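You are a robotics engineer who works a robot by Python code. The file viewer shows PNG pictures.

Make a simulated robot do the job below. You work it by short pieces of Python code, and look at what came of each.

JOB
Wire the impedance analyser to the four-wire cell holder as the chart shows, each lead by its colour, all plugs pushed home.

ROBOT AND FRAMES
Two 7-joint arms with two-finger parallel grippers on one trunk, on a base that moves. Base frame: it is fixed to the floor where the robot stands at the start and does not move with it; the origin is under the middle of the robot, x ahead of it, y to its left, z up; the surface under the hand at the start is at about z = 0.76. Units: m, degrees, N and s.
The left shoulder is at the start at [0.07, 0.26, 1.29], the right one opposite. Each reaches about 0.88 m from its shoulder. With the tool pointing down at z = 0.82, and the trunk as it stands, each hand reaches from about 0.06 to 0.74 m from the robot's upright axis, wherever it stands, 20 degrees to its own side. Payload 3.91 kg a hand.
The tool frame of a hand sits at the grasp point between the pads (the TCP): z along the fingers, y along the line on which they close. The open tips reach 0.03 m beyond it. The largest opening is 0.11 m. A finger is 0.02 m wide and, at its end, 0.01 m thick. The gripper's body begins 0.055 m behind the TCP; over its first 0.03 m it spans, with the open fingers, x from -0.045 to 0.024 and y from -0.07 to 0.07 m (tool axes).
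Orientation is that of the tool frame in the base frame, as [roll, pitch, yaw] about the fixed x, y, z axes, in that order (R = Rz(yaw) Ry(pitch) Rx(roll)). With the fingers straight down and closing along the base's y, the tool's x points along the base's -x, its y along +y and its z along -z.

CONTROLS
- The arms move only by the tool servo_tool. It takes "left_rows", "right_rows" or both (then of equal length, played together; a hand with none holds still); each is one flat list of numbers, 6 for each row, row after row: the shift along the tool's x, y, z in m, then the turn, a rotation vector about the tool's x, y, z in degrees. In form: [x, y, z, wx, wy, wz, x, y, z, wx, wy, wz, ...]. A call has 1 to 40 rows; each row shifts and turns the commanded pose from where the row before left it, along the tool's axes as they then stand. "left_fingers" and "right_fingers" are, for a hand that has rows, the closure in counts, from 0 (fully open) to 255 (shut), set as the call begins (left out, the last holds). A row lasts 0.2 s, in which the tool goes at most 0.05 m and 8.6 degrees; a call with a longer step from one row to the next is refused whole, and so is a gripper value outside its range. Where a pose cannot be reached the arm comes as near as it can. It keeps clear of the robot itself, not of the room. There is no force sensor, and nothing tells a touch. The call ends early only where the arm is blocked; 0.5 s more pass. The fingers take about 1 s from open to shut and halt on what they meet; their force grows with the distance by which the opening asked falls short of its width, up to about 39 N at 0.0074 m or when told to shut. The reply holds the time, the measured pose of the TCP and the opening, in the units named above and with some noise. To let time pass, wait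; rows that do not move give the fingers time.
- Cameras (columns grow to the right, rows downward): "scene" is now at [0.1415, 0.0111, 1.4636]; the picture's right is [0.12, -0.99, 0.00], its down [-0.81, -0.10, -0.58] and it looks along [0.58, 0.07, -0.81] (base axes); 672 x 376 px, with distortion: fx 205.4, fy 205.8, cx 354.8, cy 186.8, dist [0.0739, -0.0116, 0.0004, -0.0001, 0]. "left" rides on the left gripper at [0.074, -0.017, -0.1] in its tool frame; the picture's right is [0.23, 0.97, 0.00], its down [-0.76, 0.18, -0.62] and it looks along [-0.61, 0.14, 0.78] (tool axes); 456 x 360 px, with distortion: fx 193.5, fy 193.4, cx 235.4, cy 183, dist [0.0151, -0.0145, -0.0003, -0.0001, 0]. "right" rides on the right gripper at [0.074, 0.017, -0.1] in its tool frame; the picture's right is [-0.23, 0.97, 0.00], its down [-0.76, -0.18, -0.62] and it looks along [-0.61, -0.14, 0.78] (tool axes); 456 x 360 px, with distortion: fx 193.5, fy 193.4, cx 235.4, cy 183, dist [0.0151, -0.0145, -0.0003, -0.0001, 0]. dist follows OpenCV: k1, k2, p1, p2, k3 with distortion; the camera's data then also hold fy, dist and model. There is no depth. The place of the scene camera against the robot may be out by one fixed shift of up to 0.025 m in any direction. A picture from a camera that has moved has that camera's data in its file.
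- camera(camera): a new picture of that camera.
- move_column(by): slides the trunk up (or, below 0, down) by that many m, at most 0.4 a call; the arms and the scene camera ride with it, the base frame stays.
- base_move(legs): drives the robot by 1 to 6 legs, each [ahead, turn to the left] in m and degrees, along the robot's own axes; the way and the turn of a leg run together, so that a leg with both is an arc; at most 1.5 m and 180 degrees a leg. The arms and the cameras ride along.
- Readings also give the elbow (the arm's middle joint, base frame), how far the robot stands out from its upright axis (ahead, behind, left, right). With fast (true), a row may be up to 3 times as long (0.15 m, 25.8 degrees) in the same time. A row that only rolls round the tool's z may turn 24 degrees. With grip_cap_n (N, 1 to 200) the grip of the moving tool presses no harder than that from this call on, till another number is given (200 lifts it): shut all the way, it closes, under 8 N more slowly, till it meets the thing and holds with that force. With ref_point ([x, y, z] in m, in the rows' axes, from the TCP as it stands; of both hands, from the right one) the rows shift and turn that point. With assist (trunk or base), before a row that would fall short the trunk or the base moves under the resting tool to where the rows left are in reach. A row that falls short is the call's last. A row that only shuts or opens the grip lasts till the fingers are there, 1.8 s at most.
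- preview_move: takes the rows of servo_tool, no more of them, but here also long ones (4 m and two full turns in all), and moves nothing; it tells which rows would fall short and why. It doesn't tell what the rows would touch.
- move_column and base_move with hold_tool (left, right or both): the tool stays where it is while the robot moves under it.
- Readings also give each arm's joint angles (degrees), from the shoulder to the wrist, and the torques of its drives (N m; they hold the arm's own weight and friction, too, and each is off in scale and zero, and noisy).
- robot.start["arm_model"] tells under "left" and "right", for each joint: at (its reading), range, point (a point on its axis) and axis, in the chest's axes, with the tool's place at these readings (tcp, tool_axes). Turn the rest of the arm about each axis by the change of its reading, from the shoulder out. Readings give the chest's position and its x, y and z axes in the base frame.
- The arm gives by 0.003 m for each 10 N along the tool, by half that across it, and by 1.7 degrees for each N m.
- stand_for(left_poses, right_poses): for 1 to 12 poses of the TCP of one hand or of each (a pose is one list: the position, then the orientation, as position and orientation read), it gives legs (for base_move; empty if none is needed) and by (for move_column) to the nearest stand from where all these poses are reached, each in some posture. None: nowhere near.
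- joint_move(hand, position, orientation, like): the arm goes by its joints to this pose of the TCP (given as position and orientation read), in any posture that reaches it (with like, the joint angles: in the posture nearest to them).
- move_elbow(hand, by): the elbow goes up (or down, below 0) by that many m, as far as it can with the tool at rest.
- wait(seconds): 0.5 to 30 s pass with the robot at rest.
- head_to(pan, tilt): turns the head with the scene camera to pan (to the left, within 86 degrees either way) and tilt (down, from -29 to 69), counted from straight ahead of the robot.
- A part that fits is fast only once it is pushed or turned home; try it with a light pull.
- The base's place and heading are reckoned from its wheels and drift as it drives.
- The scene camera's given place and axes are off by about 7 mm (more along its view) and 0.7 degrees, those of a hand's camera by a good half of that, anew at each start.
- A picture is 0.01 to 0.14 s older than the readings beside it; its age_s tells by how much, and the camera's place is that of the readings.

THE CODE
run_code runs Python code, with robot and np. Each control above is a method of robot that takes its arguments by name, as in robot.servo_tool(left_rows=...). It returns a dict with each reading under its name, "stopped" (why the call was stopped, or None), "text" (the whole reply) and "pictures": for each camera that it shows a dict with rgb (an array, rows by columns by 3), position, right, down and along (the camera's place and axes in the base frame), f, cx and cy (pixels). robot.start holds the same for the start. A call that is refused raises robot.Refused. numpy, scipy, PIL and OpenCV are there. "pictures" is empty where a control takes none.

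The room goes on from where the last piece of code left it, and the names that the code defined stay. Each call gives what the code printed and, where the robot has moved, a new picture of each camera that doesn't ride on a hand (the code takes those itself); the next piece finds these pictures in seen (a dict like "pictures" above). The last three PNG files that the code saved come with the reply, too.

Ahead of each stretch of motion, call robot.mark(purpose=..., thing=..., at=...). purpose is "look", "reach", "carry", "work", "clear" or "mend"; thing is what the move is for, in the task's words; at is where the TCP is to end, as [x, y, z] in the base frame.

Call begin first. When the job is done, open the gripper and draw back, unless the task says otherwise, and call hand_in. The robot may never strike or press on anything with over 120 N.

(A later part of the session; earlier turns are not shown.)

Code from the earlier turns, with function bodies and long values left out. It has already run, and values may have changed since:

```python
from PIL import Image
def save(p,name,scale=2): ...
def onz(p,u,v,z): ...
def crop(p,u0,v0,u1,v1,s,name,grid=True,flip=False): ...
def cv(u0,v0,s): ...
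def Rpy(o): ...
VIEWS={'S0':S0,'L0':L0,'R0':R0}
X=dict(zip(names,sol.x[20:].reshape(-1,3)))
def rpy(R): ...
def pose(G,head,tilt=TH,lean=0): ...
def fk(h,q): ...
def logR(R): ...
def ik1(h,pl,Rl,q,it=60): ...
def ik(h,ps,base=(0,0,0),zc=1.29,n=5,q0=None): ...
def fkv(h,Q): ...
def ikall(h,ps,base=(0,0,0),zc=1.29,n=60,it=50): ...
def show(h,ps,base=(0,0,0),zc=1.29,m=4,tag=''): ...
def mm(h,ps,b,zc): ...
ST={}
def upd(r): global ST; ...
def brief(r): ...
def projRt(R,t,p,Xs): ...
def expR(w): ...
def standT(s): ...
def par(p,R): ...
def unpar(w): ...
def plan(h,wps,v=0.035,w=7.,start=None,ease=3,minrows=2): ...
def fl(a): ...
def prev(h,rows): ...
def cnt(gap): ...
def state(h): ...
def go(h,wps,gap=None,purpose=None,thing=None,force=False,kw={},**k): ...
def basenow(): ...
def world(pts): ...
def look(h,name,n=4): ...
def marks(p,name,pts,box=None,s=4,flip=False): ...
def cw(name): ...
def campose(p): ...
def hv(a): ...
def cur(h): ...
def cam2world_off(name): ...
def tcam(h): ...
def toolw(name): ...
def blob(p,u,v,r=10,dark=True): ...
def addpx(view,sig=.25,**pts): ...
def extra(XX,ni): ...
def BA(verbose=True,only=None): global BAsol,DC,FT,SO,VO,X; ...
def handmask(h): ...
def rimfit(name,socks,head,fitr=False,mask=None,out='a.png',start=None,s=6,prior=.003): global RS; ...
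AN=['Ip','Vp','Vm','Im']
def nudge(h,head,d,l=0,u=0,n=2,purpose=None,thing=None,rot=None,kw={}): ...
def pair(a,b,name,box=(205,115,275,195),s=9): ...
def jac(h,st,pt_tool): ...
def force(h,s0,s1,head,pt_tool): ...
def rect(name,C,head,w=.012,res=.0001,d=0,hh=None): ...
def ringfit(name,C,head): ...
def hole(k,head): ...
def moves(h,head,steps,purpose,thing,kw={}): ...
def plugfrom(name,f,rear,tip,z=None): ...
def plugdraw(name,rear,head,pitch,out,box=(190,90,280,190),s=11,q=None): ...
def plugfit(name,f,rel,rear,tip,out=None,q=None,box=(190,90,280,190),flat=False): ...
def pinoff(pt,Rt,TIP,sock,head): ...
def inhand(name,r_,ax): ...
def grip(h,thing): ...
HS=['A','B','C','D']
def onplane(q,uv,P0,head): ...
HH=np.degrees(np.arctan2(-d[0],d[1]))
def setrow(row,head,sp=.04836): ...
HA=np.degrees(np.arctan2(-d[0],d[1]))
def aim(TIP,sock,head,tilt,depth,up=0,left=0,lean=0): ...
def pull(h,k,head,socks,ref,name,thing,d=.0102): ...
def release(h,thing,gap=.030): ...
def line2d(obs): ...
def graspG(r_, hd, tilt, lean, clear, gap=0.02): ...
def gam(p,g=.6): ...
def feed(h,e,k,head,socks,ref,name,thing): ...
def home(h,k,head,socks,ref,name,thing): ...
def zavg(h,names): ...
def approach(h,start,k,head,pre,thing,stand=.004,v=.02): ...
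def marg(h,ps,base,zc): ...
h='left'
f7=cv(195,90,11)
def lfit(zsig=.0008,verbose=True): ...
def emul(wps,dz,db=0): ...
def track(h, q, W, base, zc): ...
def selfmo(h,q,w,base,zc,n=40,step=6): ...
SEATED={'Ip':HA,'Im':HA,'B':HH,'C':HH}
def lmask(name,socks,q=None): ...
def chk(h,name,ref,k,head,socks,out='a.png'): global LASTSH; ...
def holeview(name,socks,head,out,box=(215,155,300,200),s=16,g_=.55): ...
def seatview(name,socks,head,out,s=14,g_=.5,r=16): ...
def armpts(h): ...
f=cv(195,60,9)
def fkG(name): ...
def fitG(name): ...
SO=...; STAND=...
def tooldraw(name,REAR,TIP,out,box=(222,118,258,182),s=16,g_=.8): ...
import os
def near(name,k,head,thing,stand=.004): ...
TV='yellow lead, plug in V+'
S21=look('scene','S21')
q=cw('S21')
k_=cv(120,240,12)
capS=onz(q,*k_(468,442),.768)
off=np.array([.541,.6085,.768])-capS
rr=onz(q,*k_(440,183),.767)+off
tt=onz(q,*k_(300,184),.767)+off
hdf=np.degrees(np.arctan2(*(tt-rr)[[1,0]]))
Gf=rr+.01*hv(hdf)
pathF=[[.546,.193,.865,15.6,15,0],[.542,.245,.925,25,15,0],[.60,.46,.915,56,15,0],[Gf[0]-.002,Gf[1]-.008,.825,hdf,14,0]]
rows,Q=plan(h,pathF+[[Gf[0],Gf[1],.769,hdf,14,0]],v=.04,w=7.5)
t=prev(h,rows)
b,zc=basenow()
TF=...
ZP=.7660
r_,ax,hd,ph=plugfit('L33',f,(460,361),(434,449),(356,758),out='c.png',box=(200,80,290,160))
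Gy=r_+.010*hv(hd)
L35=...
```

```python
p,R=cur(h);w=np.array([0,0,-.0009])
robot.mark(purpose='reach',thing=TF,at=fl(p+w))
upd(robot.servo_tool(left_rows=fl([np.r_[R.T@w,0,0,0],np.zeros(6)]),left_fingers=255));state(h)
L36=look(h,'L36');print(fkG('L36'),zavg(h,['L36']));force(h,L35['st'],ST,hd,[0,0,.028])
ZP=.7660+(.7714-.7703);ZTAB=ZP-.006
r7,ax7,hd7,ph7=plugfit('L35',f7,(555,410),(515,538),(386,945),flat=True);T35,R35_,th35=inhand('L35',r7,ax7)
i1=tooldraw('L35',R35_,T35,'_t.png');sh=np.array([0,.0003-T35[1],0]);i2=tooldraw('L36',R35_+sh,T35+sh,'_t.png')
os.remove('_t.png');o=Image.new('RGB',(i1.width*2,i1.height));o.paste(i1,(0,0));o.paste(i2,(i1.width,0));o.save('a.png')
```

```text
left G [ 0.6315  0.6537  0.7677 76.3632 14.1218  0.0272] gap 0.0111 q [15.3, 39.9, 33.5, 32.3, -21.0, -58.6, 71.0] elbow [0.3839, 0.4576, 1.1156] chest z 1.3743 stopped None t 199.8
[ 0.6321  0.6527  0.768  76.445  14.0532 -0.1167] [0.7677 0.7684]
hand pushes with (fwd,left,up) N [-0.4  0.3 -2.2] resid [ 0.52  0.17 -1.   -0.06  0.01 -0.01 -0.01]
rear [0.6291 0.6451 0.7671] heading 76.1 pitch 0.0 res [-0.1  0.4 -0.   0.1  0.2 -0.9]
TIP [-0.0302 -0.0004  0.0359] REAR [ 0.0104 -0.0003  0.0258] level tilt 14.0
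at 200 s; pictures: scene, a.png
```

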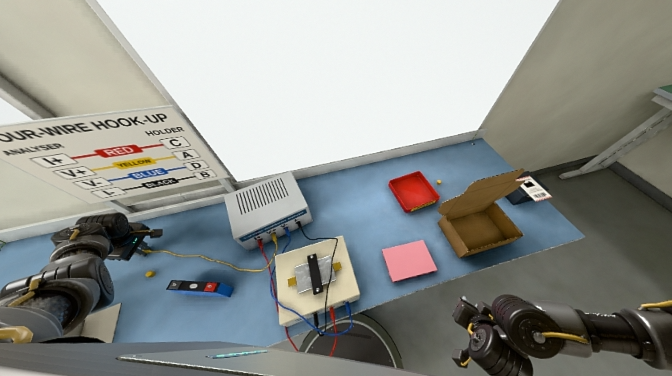

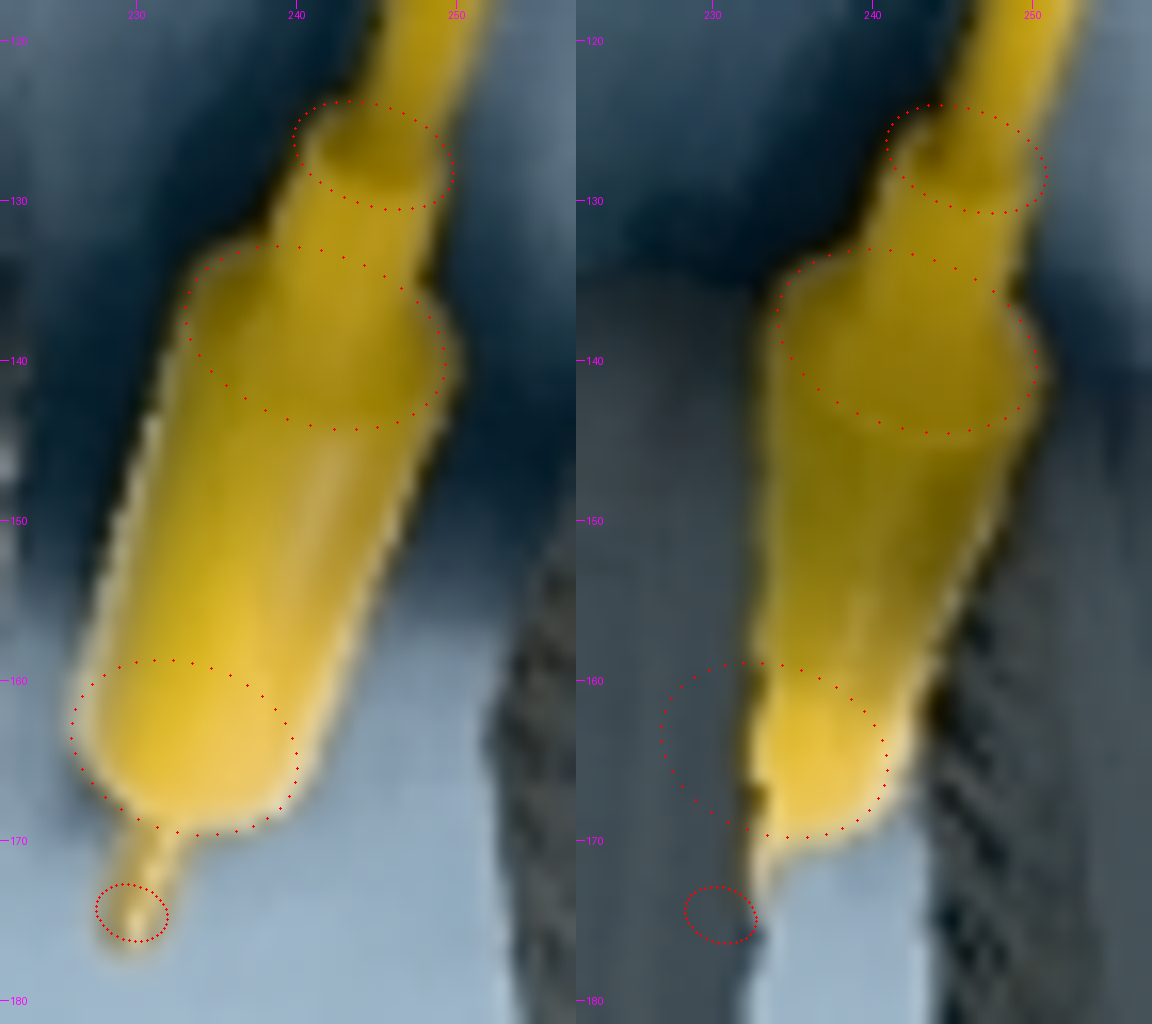

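```python
ZP=.7661-(.7687-.7677);ZTAB=ZP-.006
r8,ax8,hd8,ph8=plugfit('L36',f7,(566,419),(526,547),(397,954),flat=True);TIP,REAR,THL=inhand('L36',r8,ax8);TIP[1]=.0003
wA=aim(TIP,hole('A',HH),HH,THL,-.012);wAI=aim(TIP,hole('A',HH),HH,THL,.025);print(wA)
DB=-.10
p1=[[.615,.58,.88,70,18,0],[.565,.40,.94,52,24,0],[.49,.21,.96,28,28,0]]
p2=[[.30,.185,.93,14,24,0],[.236,.135,.88,7,19,0],[.228,.121,.824,4.45,THL,0]]
rows,Q=plan(h,emul(p1,.04)+emul(p2+[wA,wAI],.04,DB),v=.045,w=8);print(len(rows),prev(h,rows))
```

```text
rear [0.6287 0.6435 0.7651] heading 76.5 pitch 0.0 res [-0.1  0.3 -0.   0.1  0.1 -0.7]
TIP [-0.0297  0.0004  0.0342] REAR [0.0108 0.0003 0.024 ] level tilt 14.1
[ 0.232   0.1202  0.808   4.4538 14.1167  0.    ]
21 every row is in reach
at 200 s; pictures: scene
```

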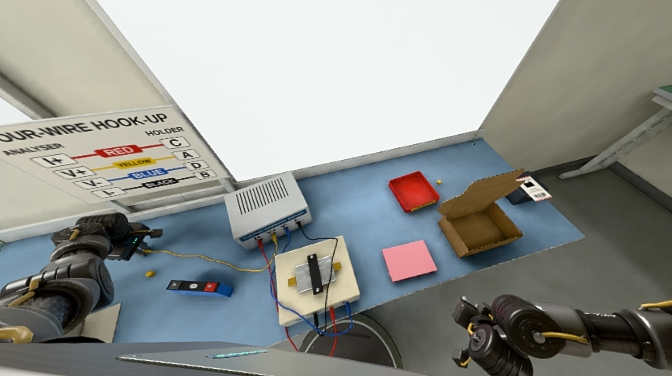

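```python
TA='yellow lead, far plug to A'
p,R=cur(h);robot.mark(purpose='carry',thing=TA,at=fl(p+[0,0,.04]));upd(robot.move_column(by=.04));state(h)
if go(h,p1,purpose='carry',thing=TA,v=.035,w=7):
    S23=look('scene','S23');crop(gam(S23,.8),100,150,400,376,4,'a.png')
    p,R=cur(h);b,zc=basenow();robot.mark(purpose='carry',thing=TA,at=fl(p+hv(b[2])*DB))
    upd(robot.base_move(legs=[[DB,0]]));STAND+=1;SO=np.r_[SO,np.zeros((1,3))];state(h);print(ST['robot x, y, heading'],basenow())
    L37=look(h,'L37');marks(L37,'b.png',{k:X[k] for k in X},box=(0,0,456,220),s=3);S24=look('scene','S24');crop(gam(S24,.8),150,150,400,340,5,'c.png')
    rows,Q=plan(h,p2+[wA,wAI],v=.03,w=7);print(len(rows),prev(h,rows))
```

```text
left G [ 0.6315  0.6546  0.8078 76.2388 13.9227 -0.0229] gap 0.0111 q [14.9, 39.8, 33.7, 33.0, -21.6, -59.0, 71.4] elbow [0.3792, 0.4618, 1.1521] chest z 1.4131 stopped None t 200.8
17 rows
left G [ 0.4911  0.2089  0.9588 28.4557 28.4777 -0.0232] gap 0.0111 q [-10.3, 1.8, 9.0, 131.0, -59.5, -107.2, 96.4] elbow [0.1724, 0.2827, 1.0379] chest z 1.4152 stopped None t 205.3
left G [ 0.402   0.2429  0.9582 28.4921 28.3275  0.1555] gap 0.0111 q [-10.3, 1.9, 8.9, 131.0, -59.5, -107.2, 96.4] elbow [0.081, 0.3189, 1.0374] chest z 1.4156 stopped None t 207.3
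[-0.0464, 0.0658, -20.3] ((-0.0429, 0.0672, np.float64(-20.230801714547233)), 1.4156)
14 every row is in reach
at 207 s; pictures: scene, a.png, b.png, c.png
```

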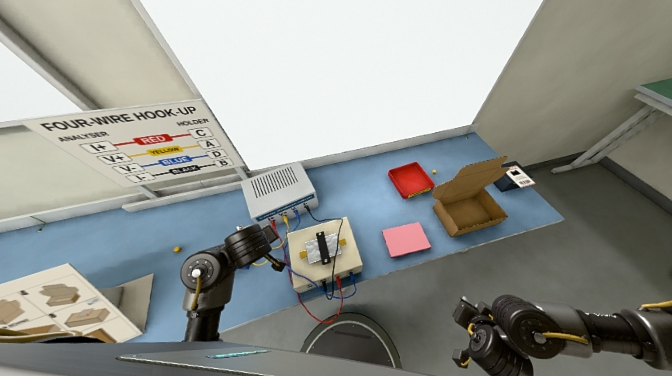

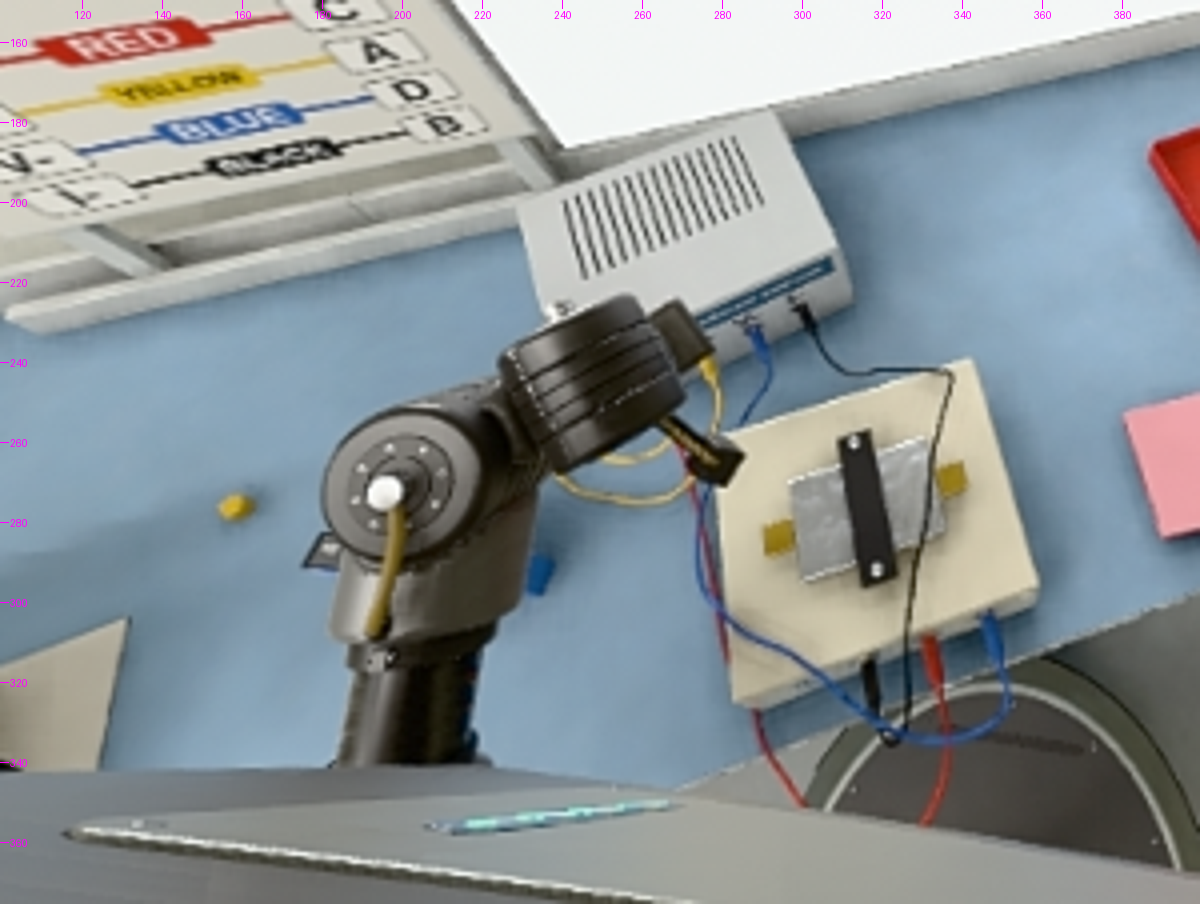

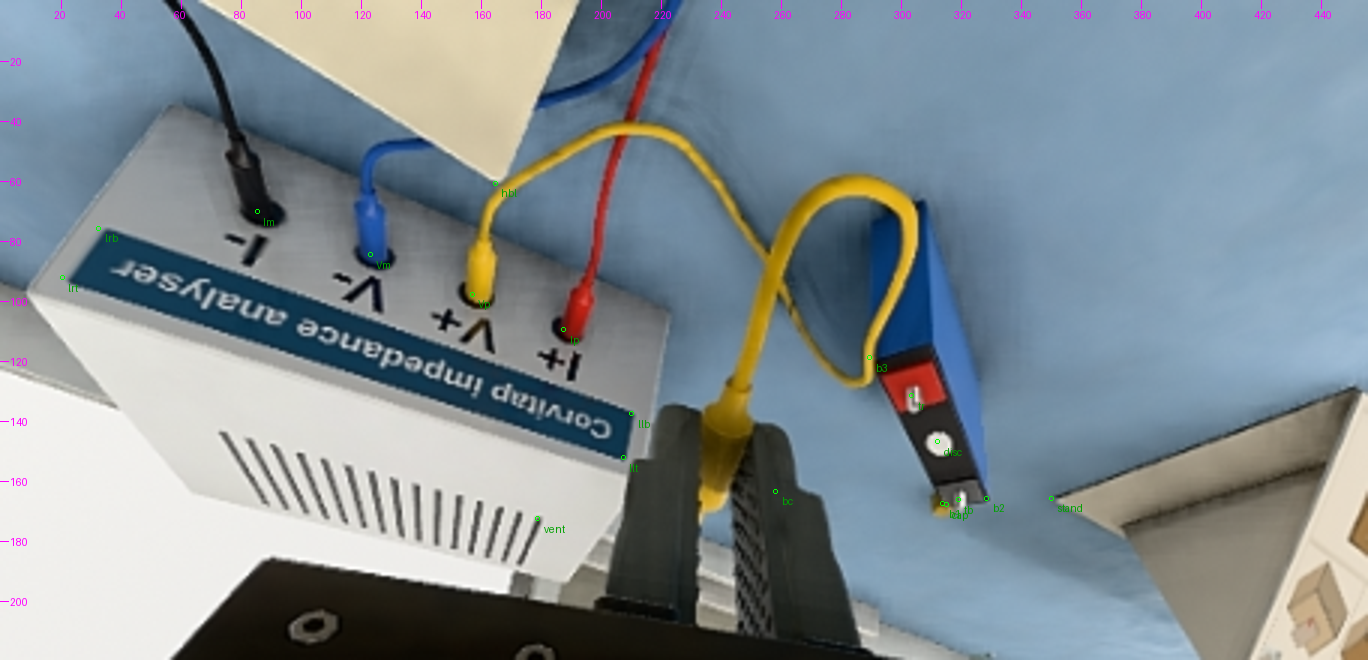

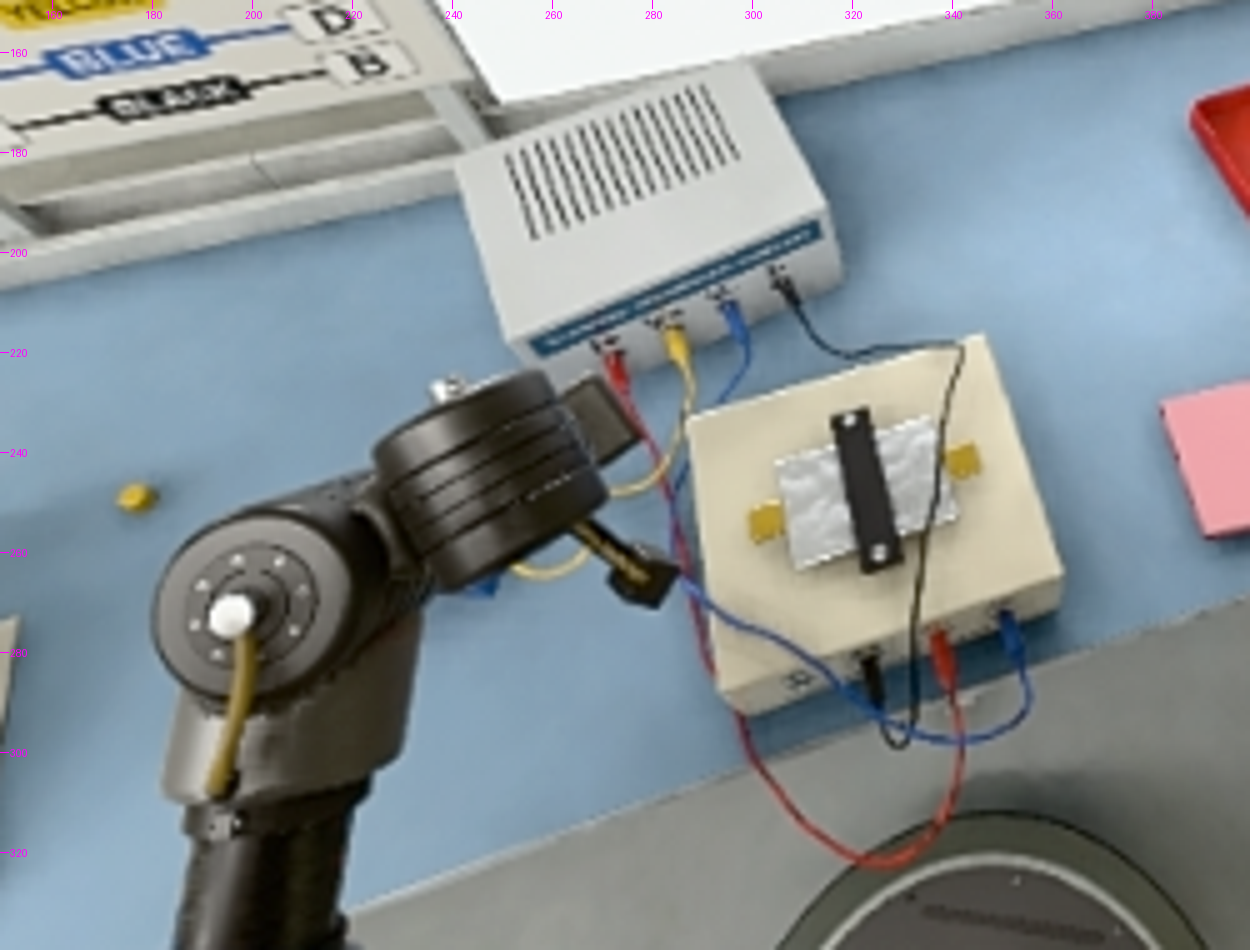

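```python
p2=[[.355,.195,.95,20,27,0],[.275,.168,.92,12,23,0],[.232,.135,.872,7,18,0],[.227,.121,.824,4.45,THL,0]]
go(h,p2,purpose='carry',thing=TA,v=.025,w=6)
LASTSH=np.array([.001,0,.001]);e=chk(h,'L38',None,'A',HH,HS,out='c.png');L38=VIEWS['L38'];print(fkG('L38'))
save(gam(L38,.8),'a.png',3);S25=look('scene','S25');crop(gam(S25,.8),150,150,400,340,5,'b.png')
```

```text
14 rows
left G [ 0.2243  0.1223  0.8228  4.4884 14.6329 -0.0206] gap 0.0111 q [-3.6, 19.6, -47.2, 112.5, -68.8, -93.8, 143.2] elbow [0.1466, 0.3882, 1.0522] chest z 1.4153 stopped None t 210.5
rim pts {'A': 0, 'B': 10, 'C': 15, 'D': 25} rms px 0.19 shift mm [ 1.9 -1.4  1.1] rot [-0.04 -0.02  0.03] r 0.00851
depth,left,up [-0.0167  0.001   0.0172] fit-reading [ 0.0029 -0.0014  0.0021] G [ 0.2272  0.1208  0.825   4.5163 14.653  -0.0665] z read [0.8228 0.8248]
[ 0.2241  0.1222  0.8244  4.5651 14.5817 -0.1262]
at 211 s; pictures: scene, c.png, a.png, b.png
```

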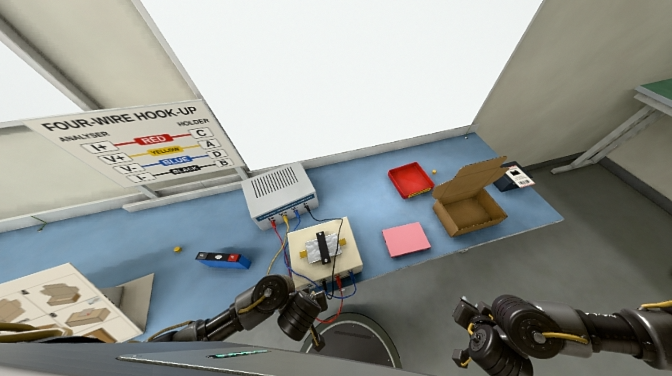

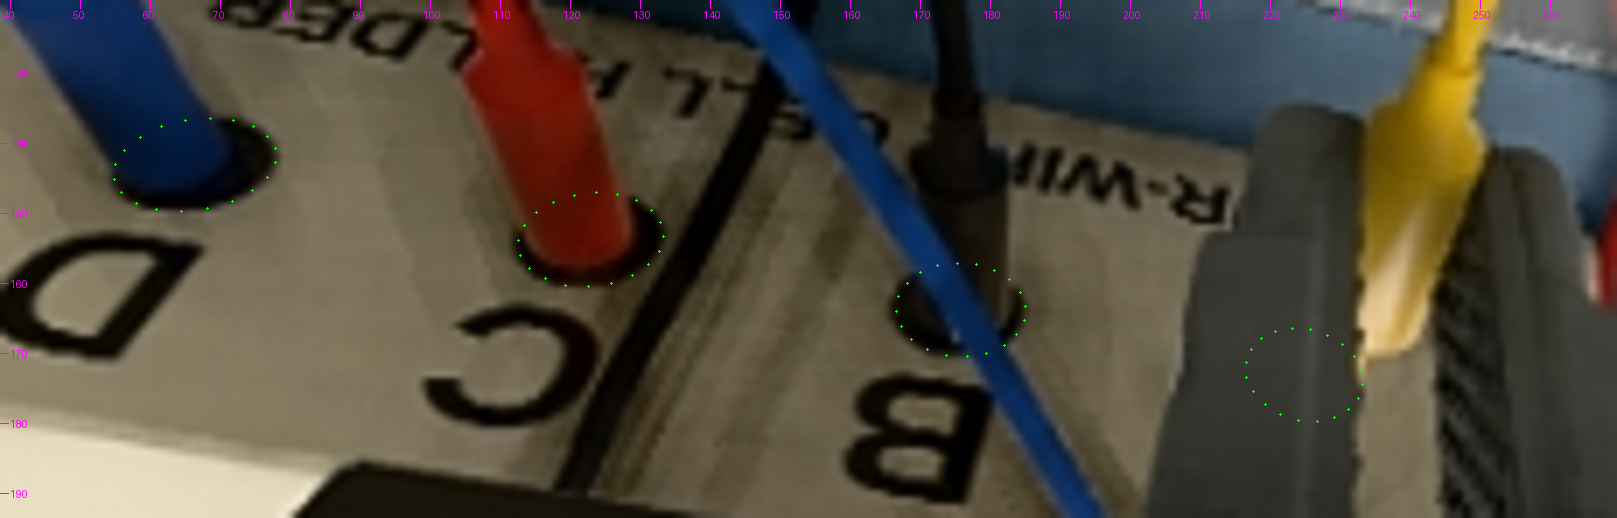

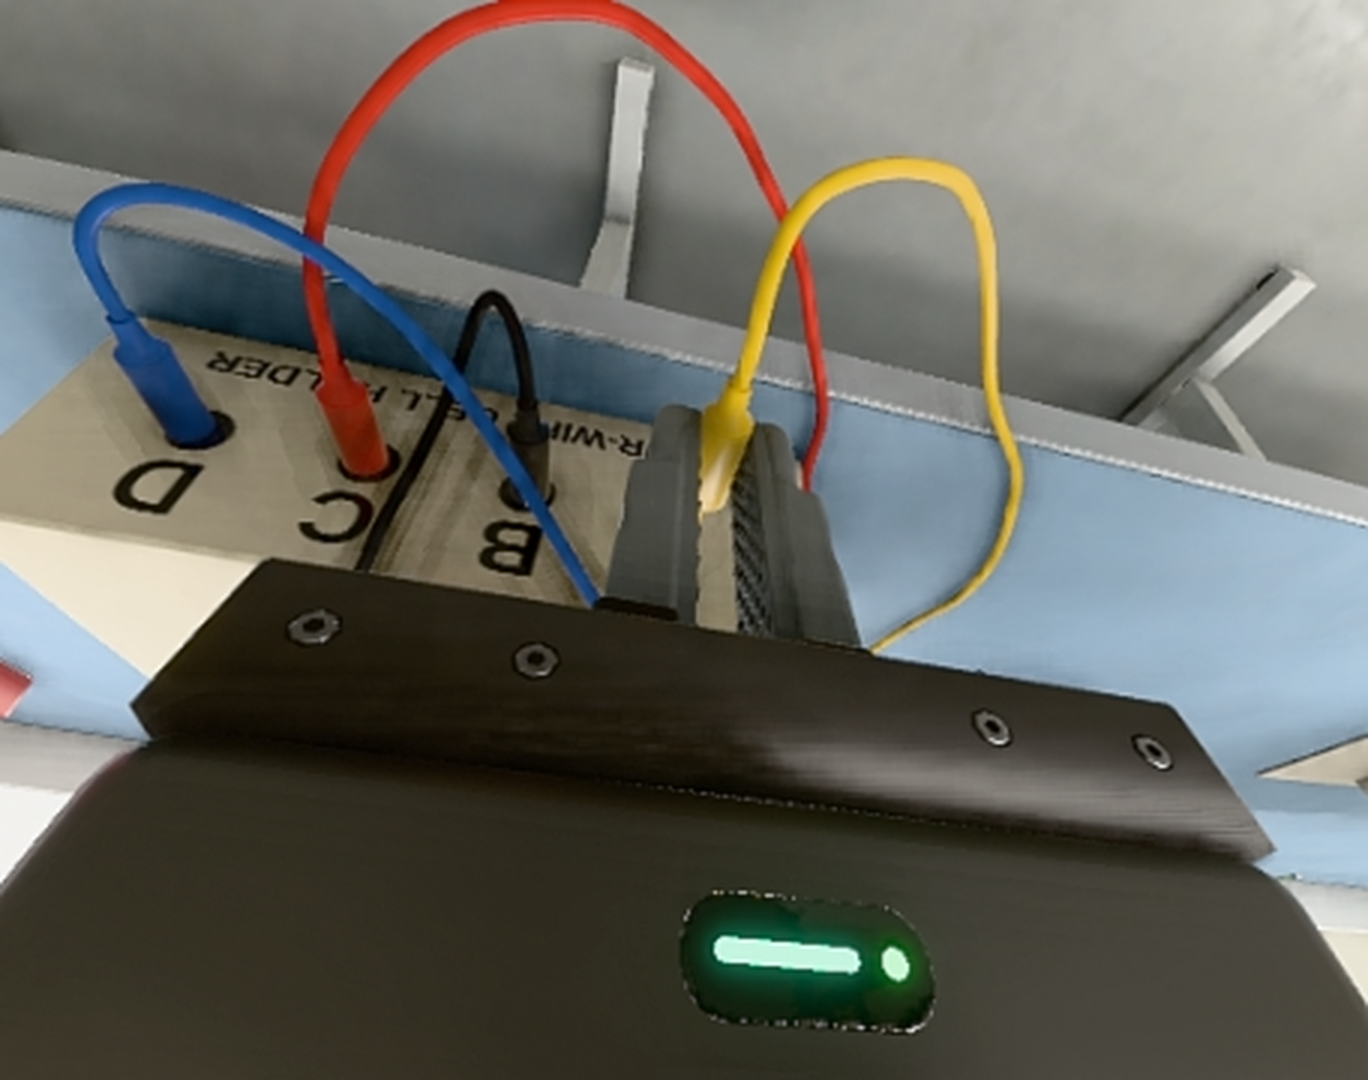

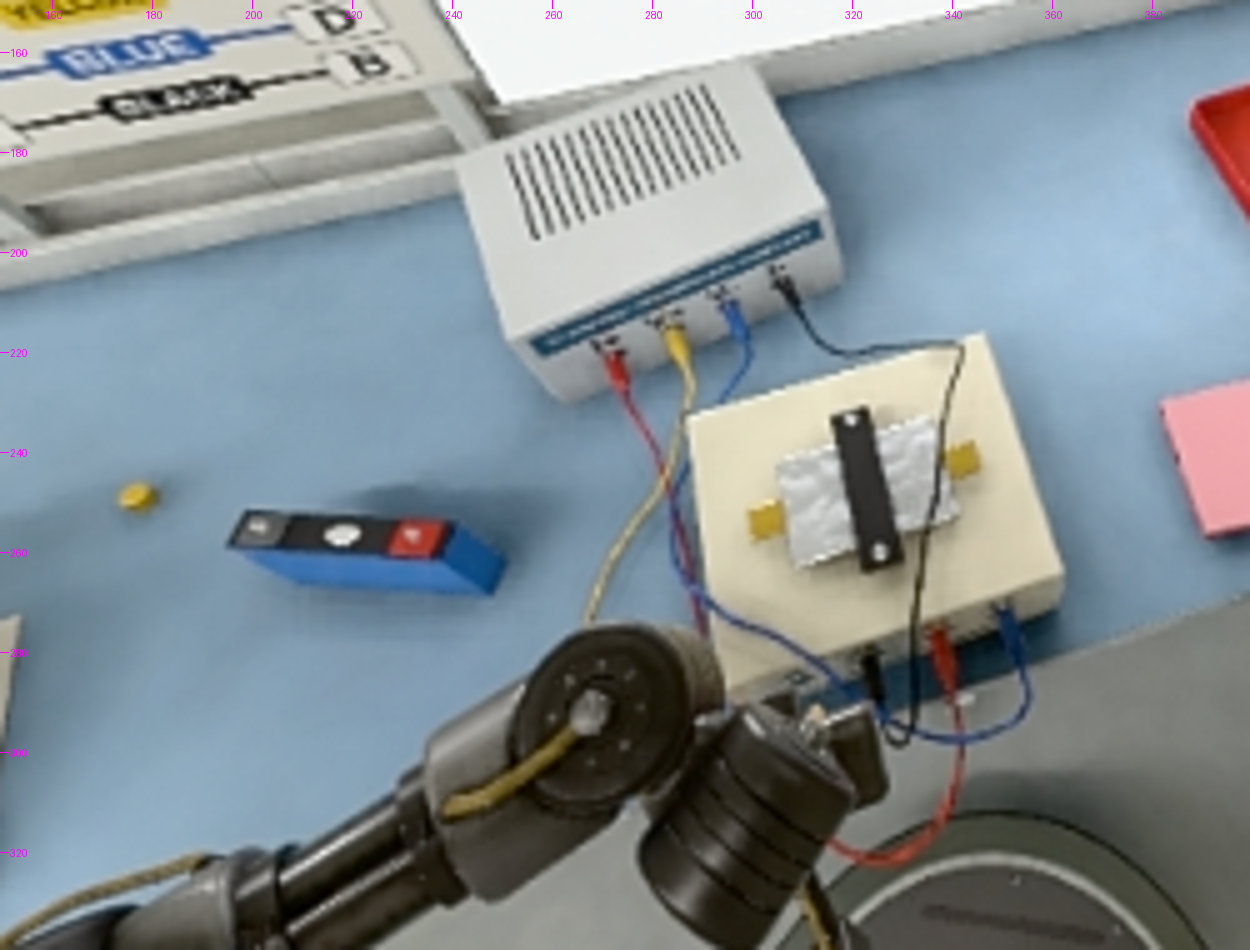

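```python
if near('L38','A',HH,'yellow lead, plug for A'):
    e=chk(h,'L39',None,'A',HH,HS);print(fkG('L39'));holeview('L39',HS,HH,'b.png',box=(160,150,260,200),s=14);pair(gam(L36),gam(VIEWS['L39']),'c.png',box=(210,115,275,190))
```

```text
left G [ 0.2378  0.121   0.808   4.5506 13.5245 -0.1106] gap 0.0111 q [2.7, 22.7, -54.8, 108.6, -64.3, -88.1, 146.0] elbow [0.1852, 0.3922, 1.056] chest z 1.4151 stopped None t 212.2
rim pts {'A': 0, 'B': 21, 'C': 20, 'D': 28} rms px 0.14 shift mm [-0.7  1.1 -2. ] rot [-0.02  0.    0.01] r 0.0088
depth,left,up [-0.0041 -0.0001 -0.0003] fit-reading [ 0.0021 -0.0003  0.0001] G [ 0.2399  0.1207  0.8081  4.564  13.5182 -0.1284] z read [0.808  0.8076]
[ 0.2368  0.1224  0.807   4.598  13.55   -0.058 ]
at 212 s; pictures: scene, a.png, b.png, c.png
```

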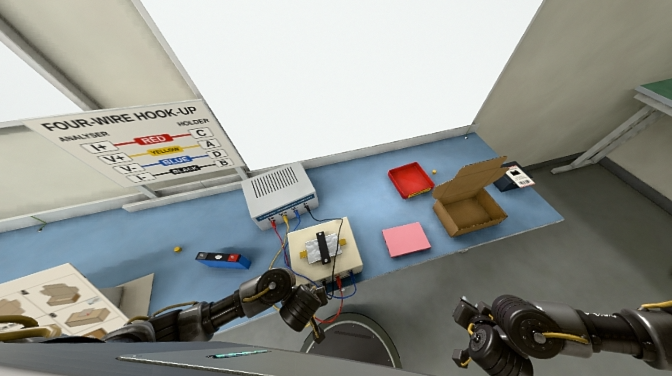

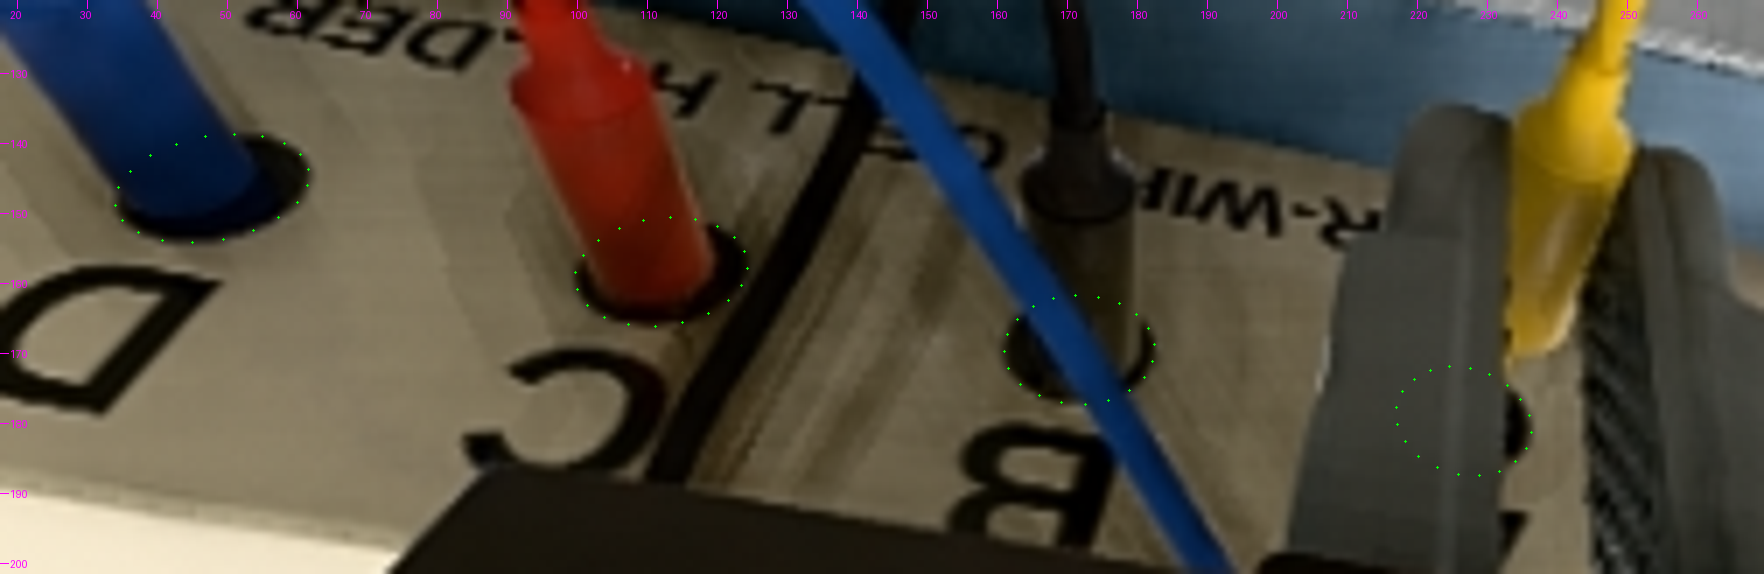

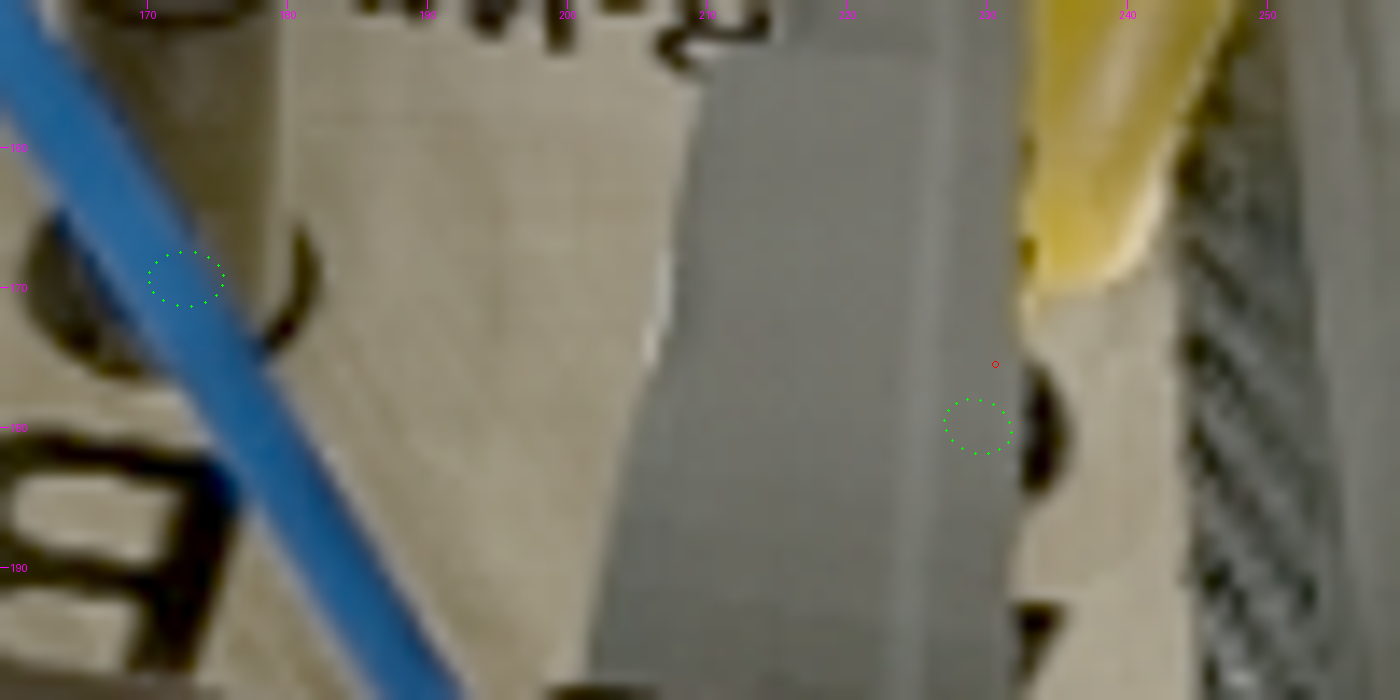

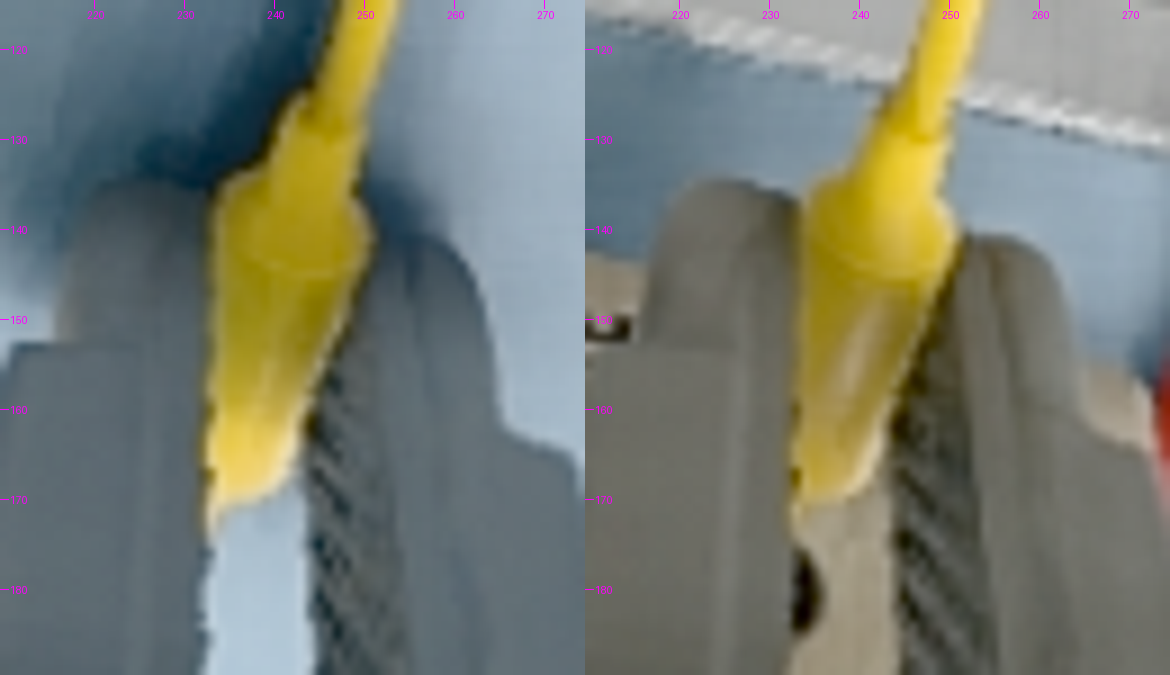

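```python
TA='yellow lead, plug in A'
moves(h,HH,[(.0015,.0002,.0003),(.0025,0,0),(.003,0,0),(.003,0,0)],'work',TA)
e=chk(h,'L40','L39','A',HH,HS);print(fkG('L40'))
```

```text
left G [ 0.2448  0.1221  0.807   4.6163 13.4483 -0.0372] gap 0.0111 q [2.7, 22.7, -53.1, 108.4, -64.6, -87.5, 144.6] elbow [0.1871, 0.3906, 1.0555] chest z 1.4152 stopped None t 213.4
torques [11.57, 1.52, 4.58, 3.43, 0.13, -0.48, -0.04]
rim pts {'A': 6, 'B': 19, 'C': 13, 'D': 26} rms px 0.15 shift mm [ 0.7 -0.4  1.8] rot [-0.03 -0.02  0.  ] r 0.00877
depth,left,up [ 0.0037 -0.      0.0005] fit-reading [ 0.0028 -0.0007  0.0019] G [ 0.2477  0.1213  0.8089  4.621  13.4632 -0.0665] z read [0.807  0.8078]
hand pushes with (fwd,left,up) N [ 3.6  0.2 -2.5] resid [-0.23 -0.03  0.22 -0.01 -0.1  -0.02 -0.12]
[ 0.2453  0.1226  0.808   4.4862 13.6096 -0.1329]
at 213 s; pictures: scene, a.png
```

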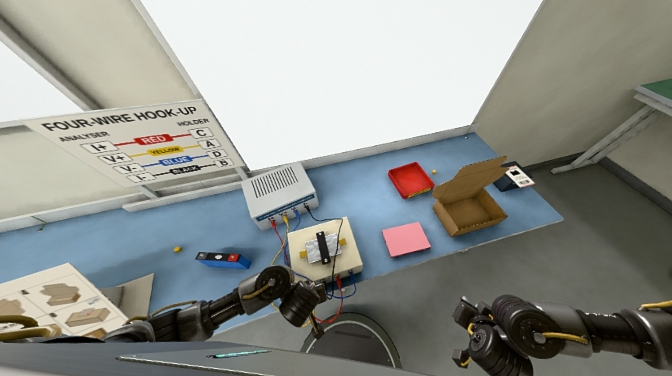

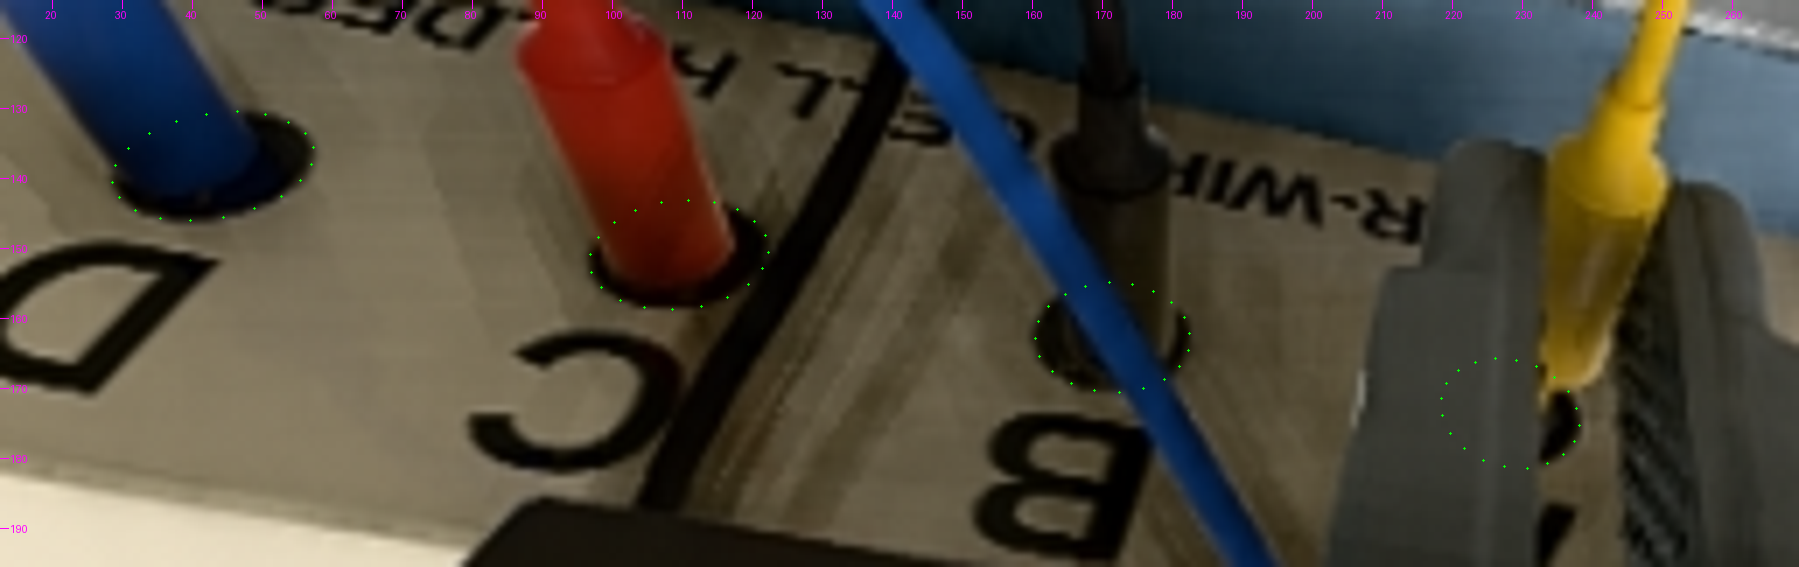

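```python
moves(h,HH,[(.004,0,0)]*3+[(.0035,0,0),(.0027,0,0)],'work',TA)
e=chk(h,'L41','L39','A',HH,HS);print(fkG('L41'));seatview('L41',['C','B','A'],HH,'b.png');pair(gam(VIEWS['L39']),gam(VIEWS['L41']),'c.png',box=(210,115,275,190))
```

```text
left G [ 0.2576  0.1227  0.8078  4.3279 13.0057 -0.2035] gap 0.0111 q [2.0, 22.2, -48.8, 107.6, -65.7, -86.0, 141.4] elbow [0.1824, 0.3885, 1.0557] chest z 1.4149 stopped None t 214.8
torques [23.82, 4.86, 10.45, 2.71, 0.82, -2.96, -0.11]
rim pts {'A': 0, 'B': 22, 'C': 18, 'D': 30} rms px 0.13 shift mm [-0.4  0.5 -0.8] rot [-0.03 -0.    0.02] r 0.0088
depth,left,up [0.016  0.     0.0002] fit-reading [ 0.0024 -0.0002  0.0011] G [ 0.26    0.1225  0.8088  4.3525 13.0066 -0.2293] z read [0.8078 0.8081]
hand pushes with (fwd,left,up) N [20.9 -1.4 -5.1] resid [ 2.64 -0.54  0.08 -0.23 -0.43 -0.02 -0.13]
[ 0.2569  0.1222  0.8079  4.2782 12.9486 -0.2363]
at 215 s; pictures: scene, a.png, b.png, c.png
```

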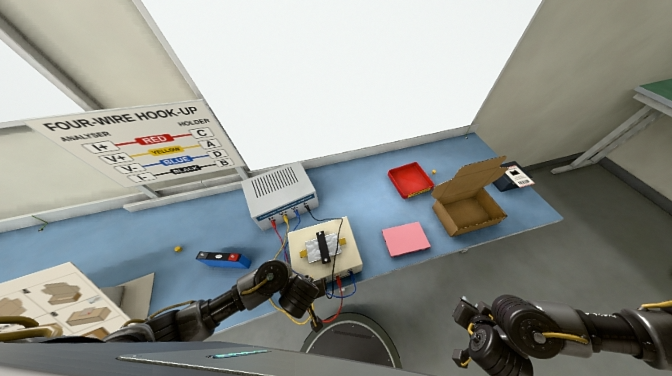

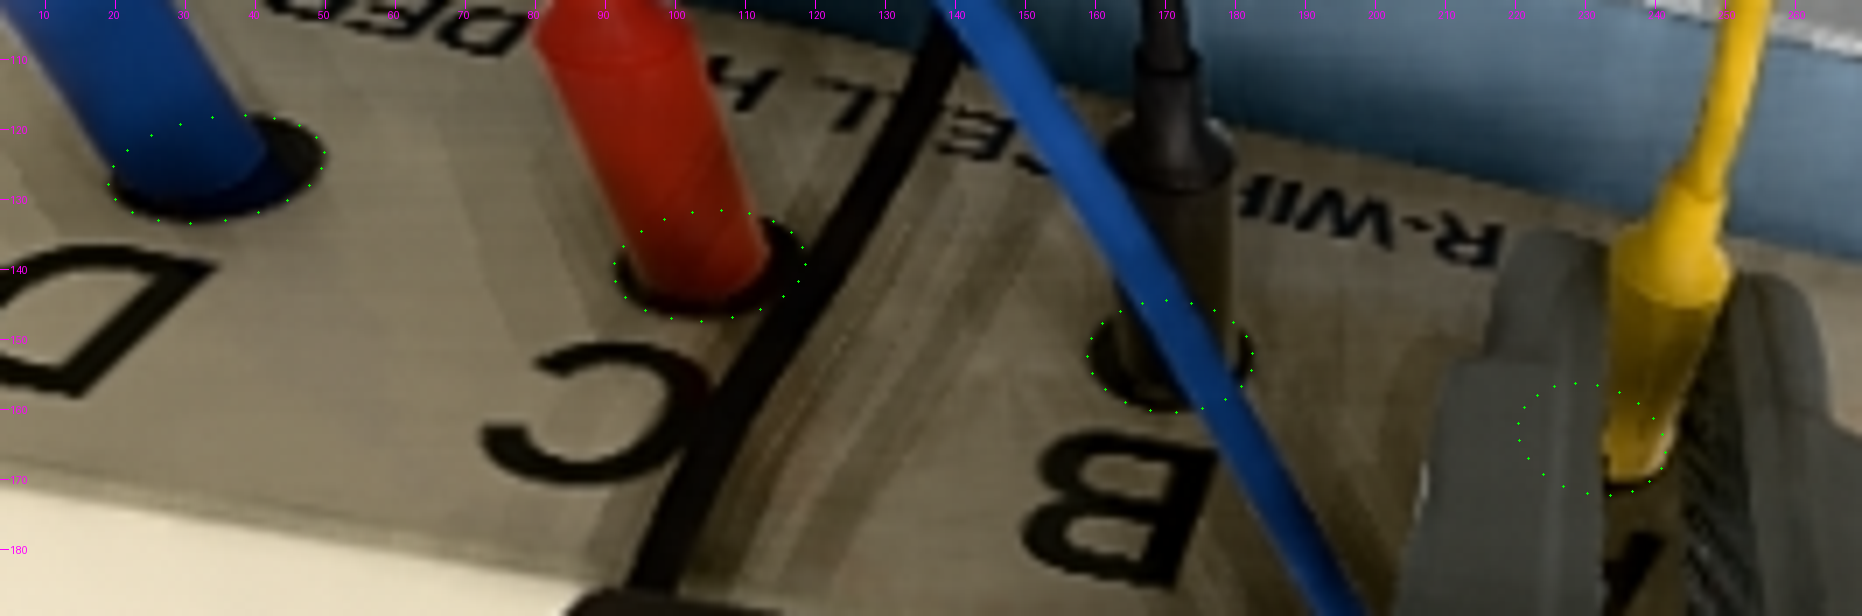

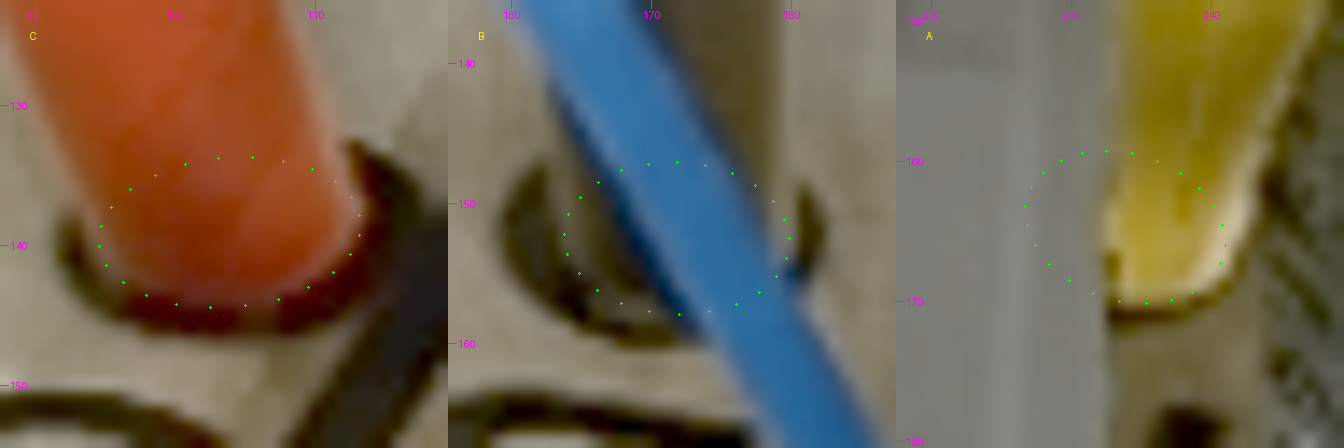

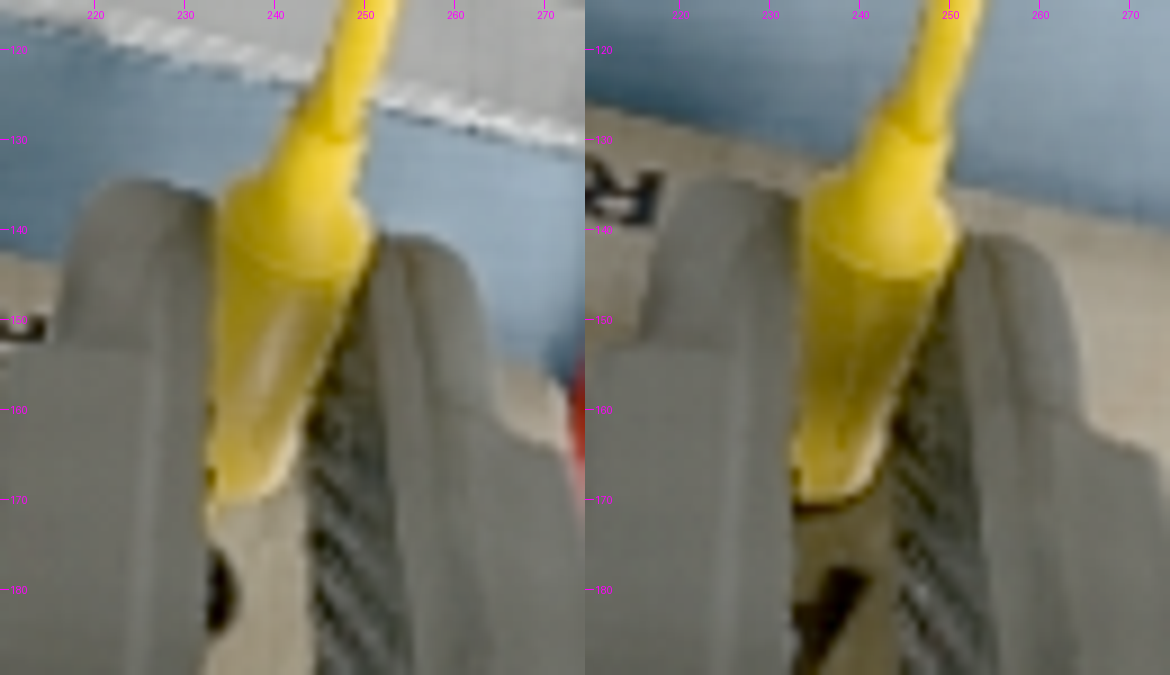

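```python
e=pull(h,'A',HH,HS,'L39','L42',TA,d=.0105);seatview('L42',['C','B','A'],HH,'b.png')
back=[[.252,.122,.855,4.45,15,0],[.225,.125,.905,4.45,20,0],[.19,.15,.93,0,24,0]]
rows,Q=plan(h,back,v=.025,w=6);print(len(rows),prev(h,rows))
```

```text
left G [ 0.2573  0.1224  0.8086  4.6665 13.7407 -0.0718] gap 0.0111 q [2.9, 22.8, -51.7, 108.0, -64.2, -86.9, 143.0] elbow [0.1867, 0.3921, 1.0592] chest z 1.4146 stopped None t 215.7
torques [9.45, 0.01, 1.78, 4.92, -0.11, 0.71, -0.02]
rim pts {'A': 0, 'B': 21, 'C': 18, 'D': 30} rms px 0.13 shift mm [ 0.   0.3 -1.1] rot [ 0.  0. -0.] r 0.00881
depth,left,up [0.0158 0.0001 0.0004] fit-reading [ 0.0024  0.     -0.    ] G [ 0.2598  0.1224  0.8086  4.6623 13.7406 -0.0675] z read [0.8086 0.8077]
hand pushes with (fwd,left,up) N [-3.7 -0.7  0.8] resid [ 0.74  1.17 -0.21  0.16 -0.06  0.04 -0.07]
9 every row is in reach
at 216 s; pictures: scene, a.png, b.png
```

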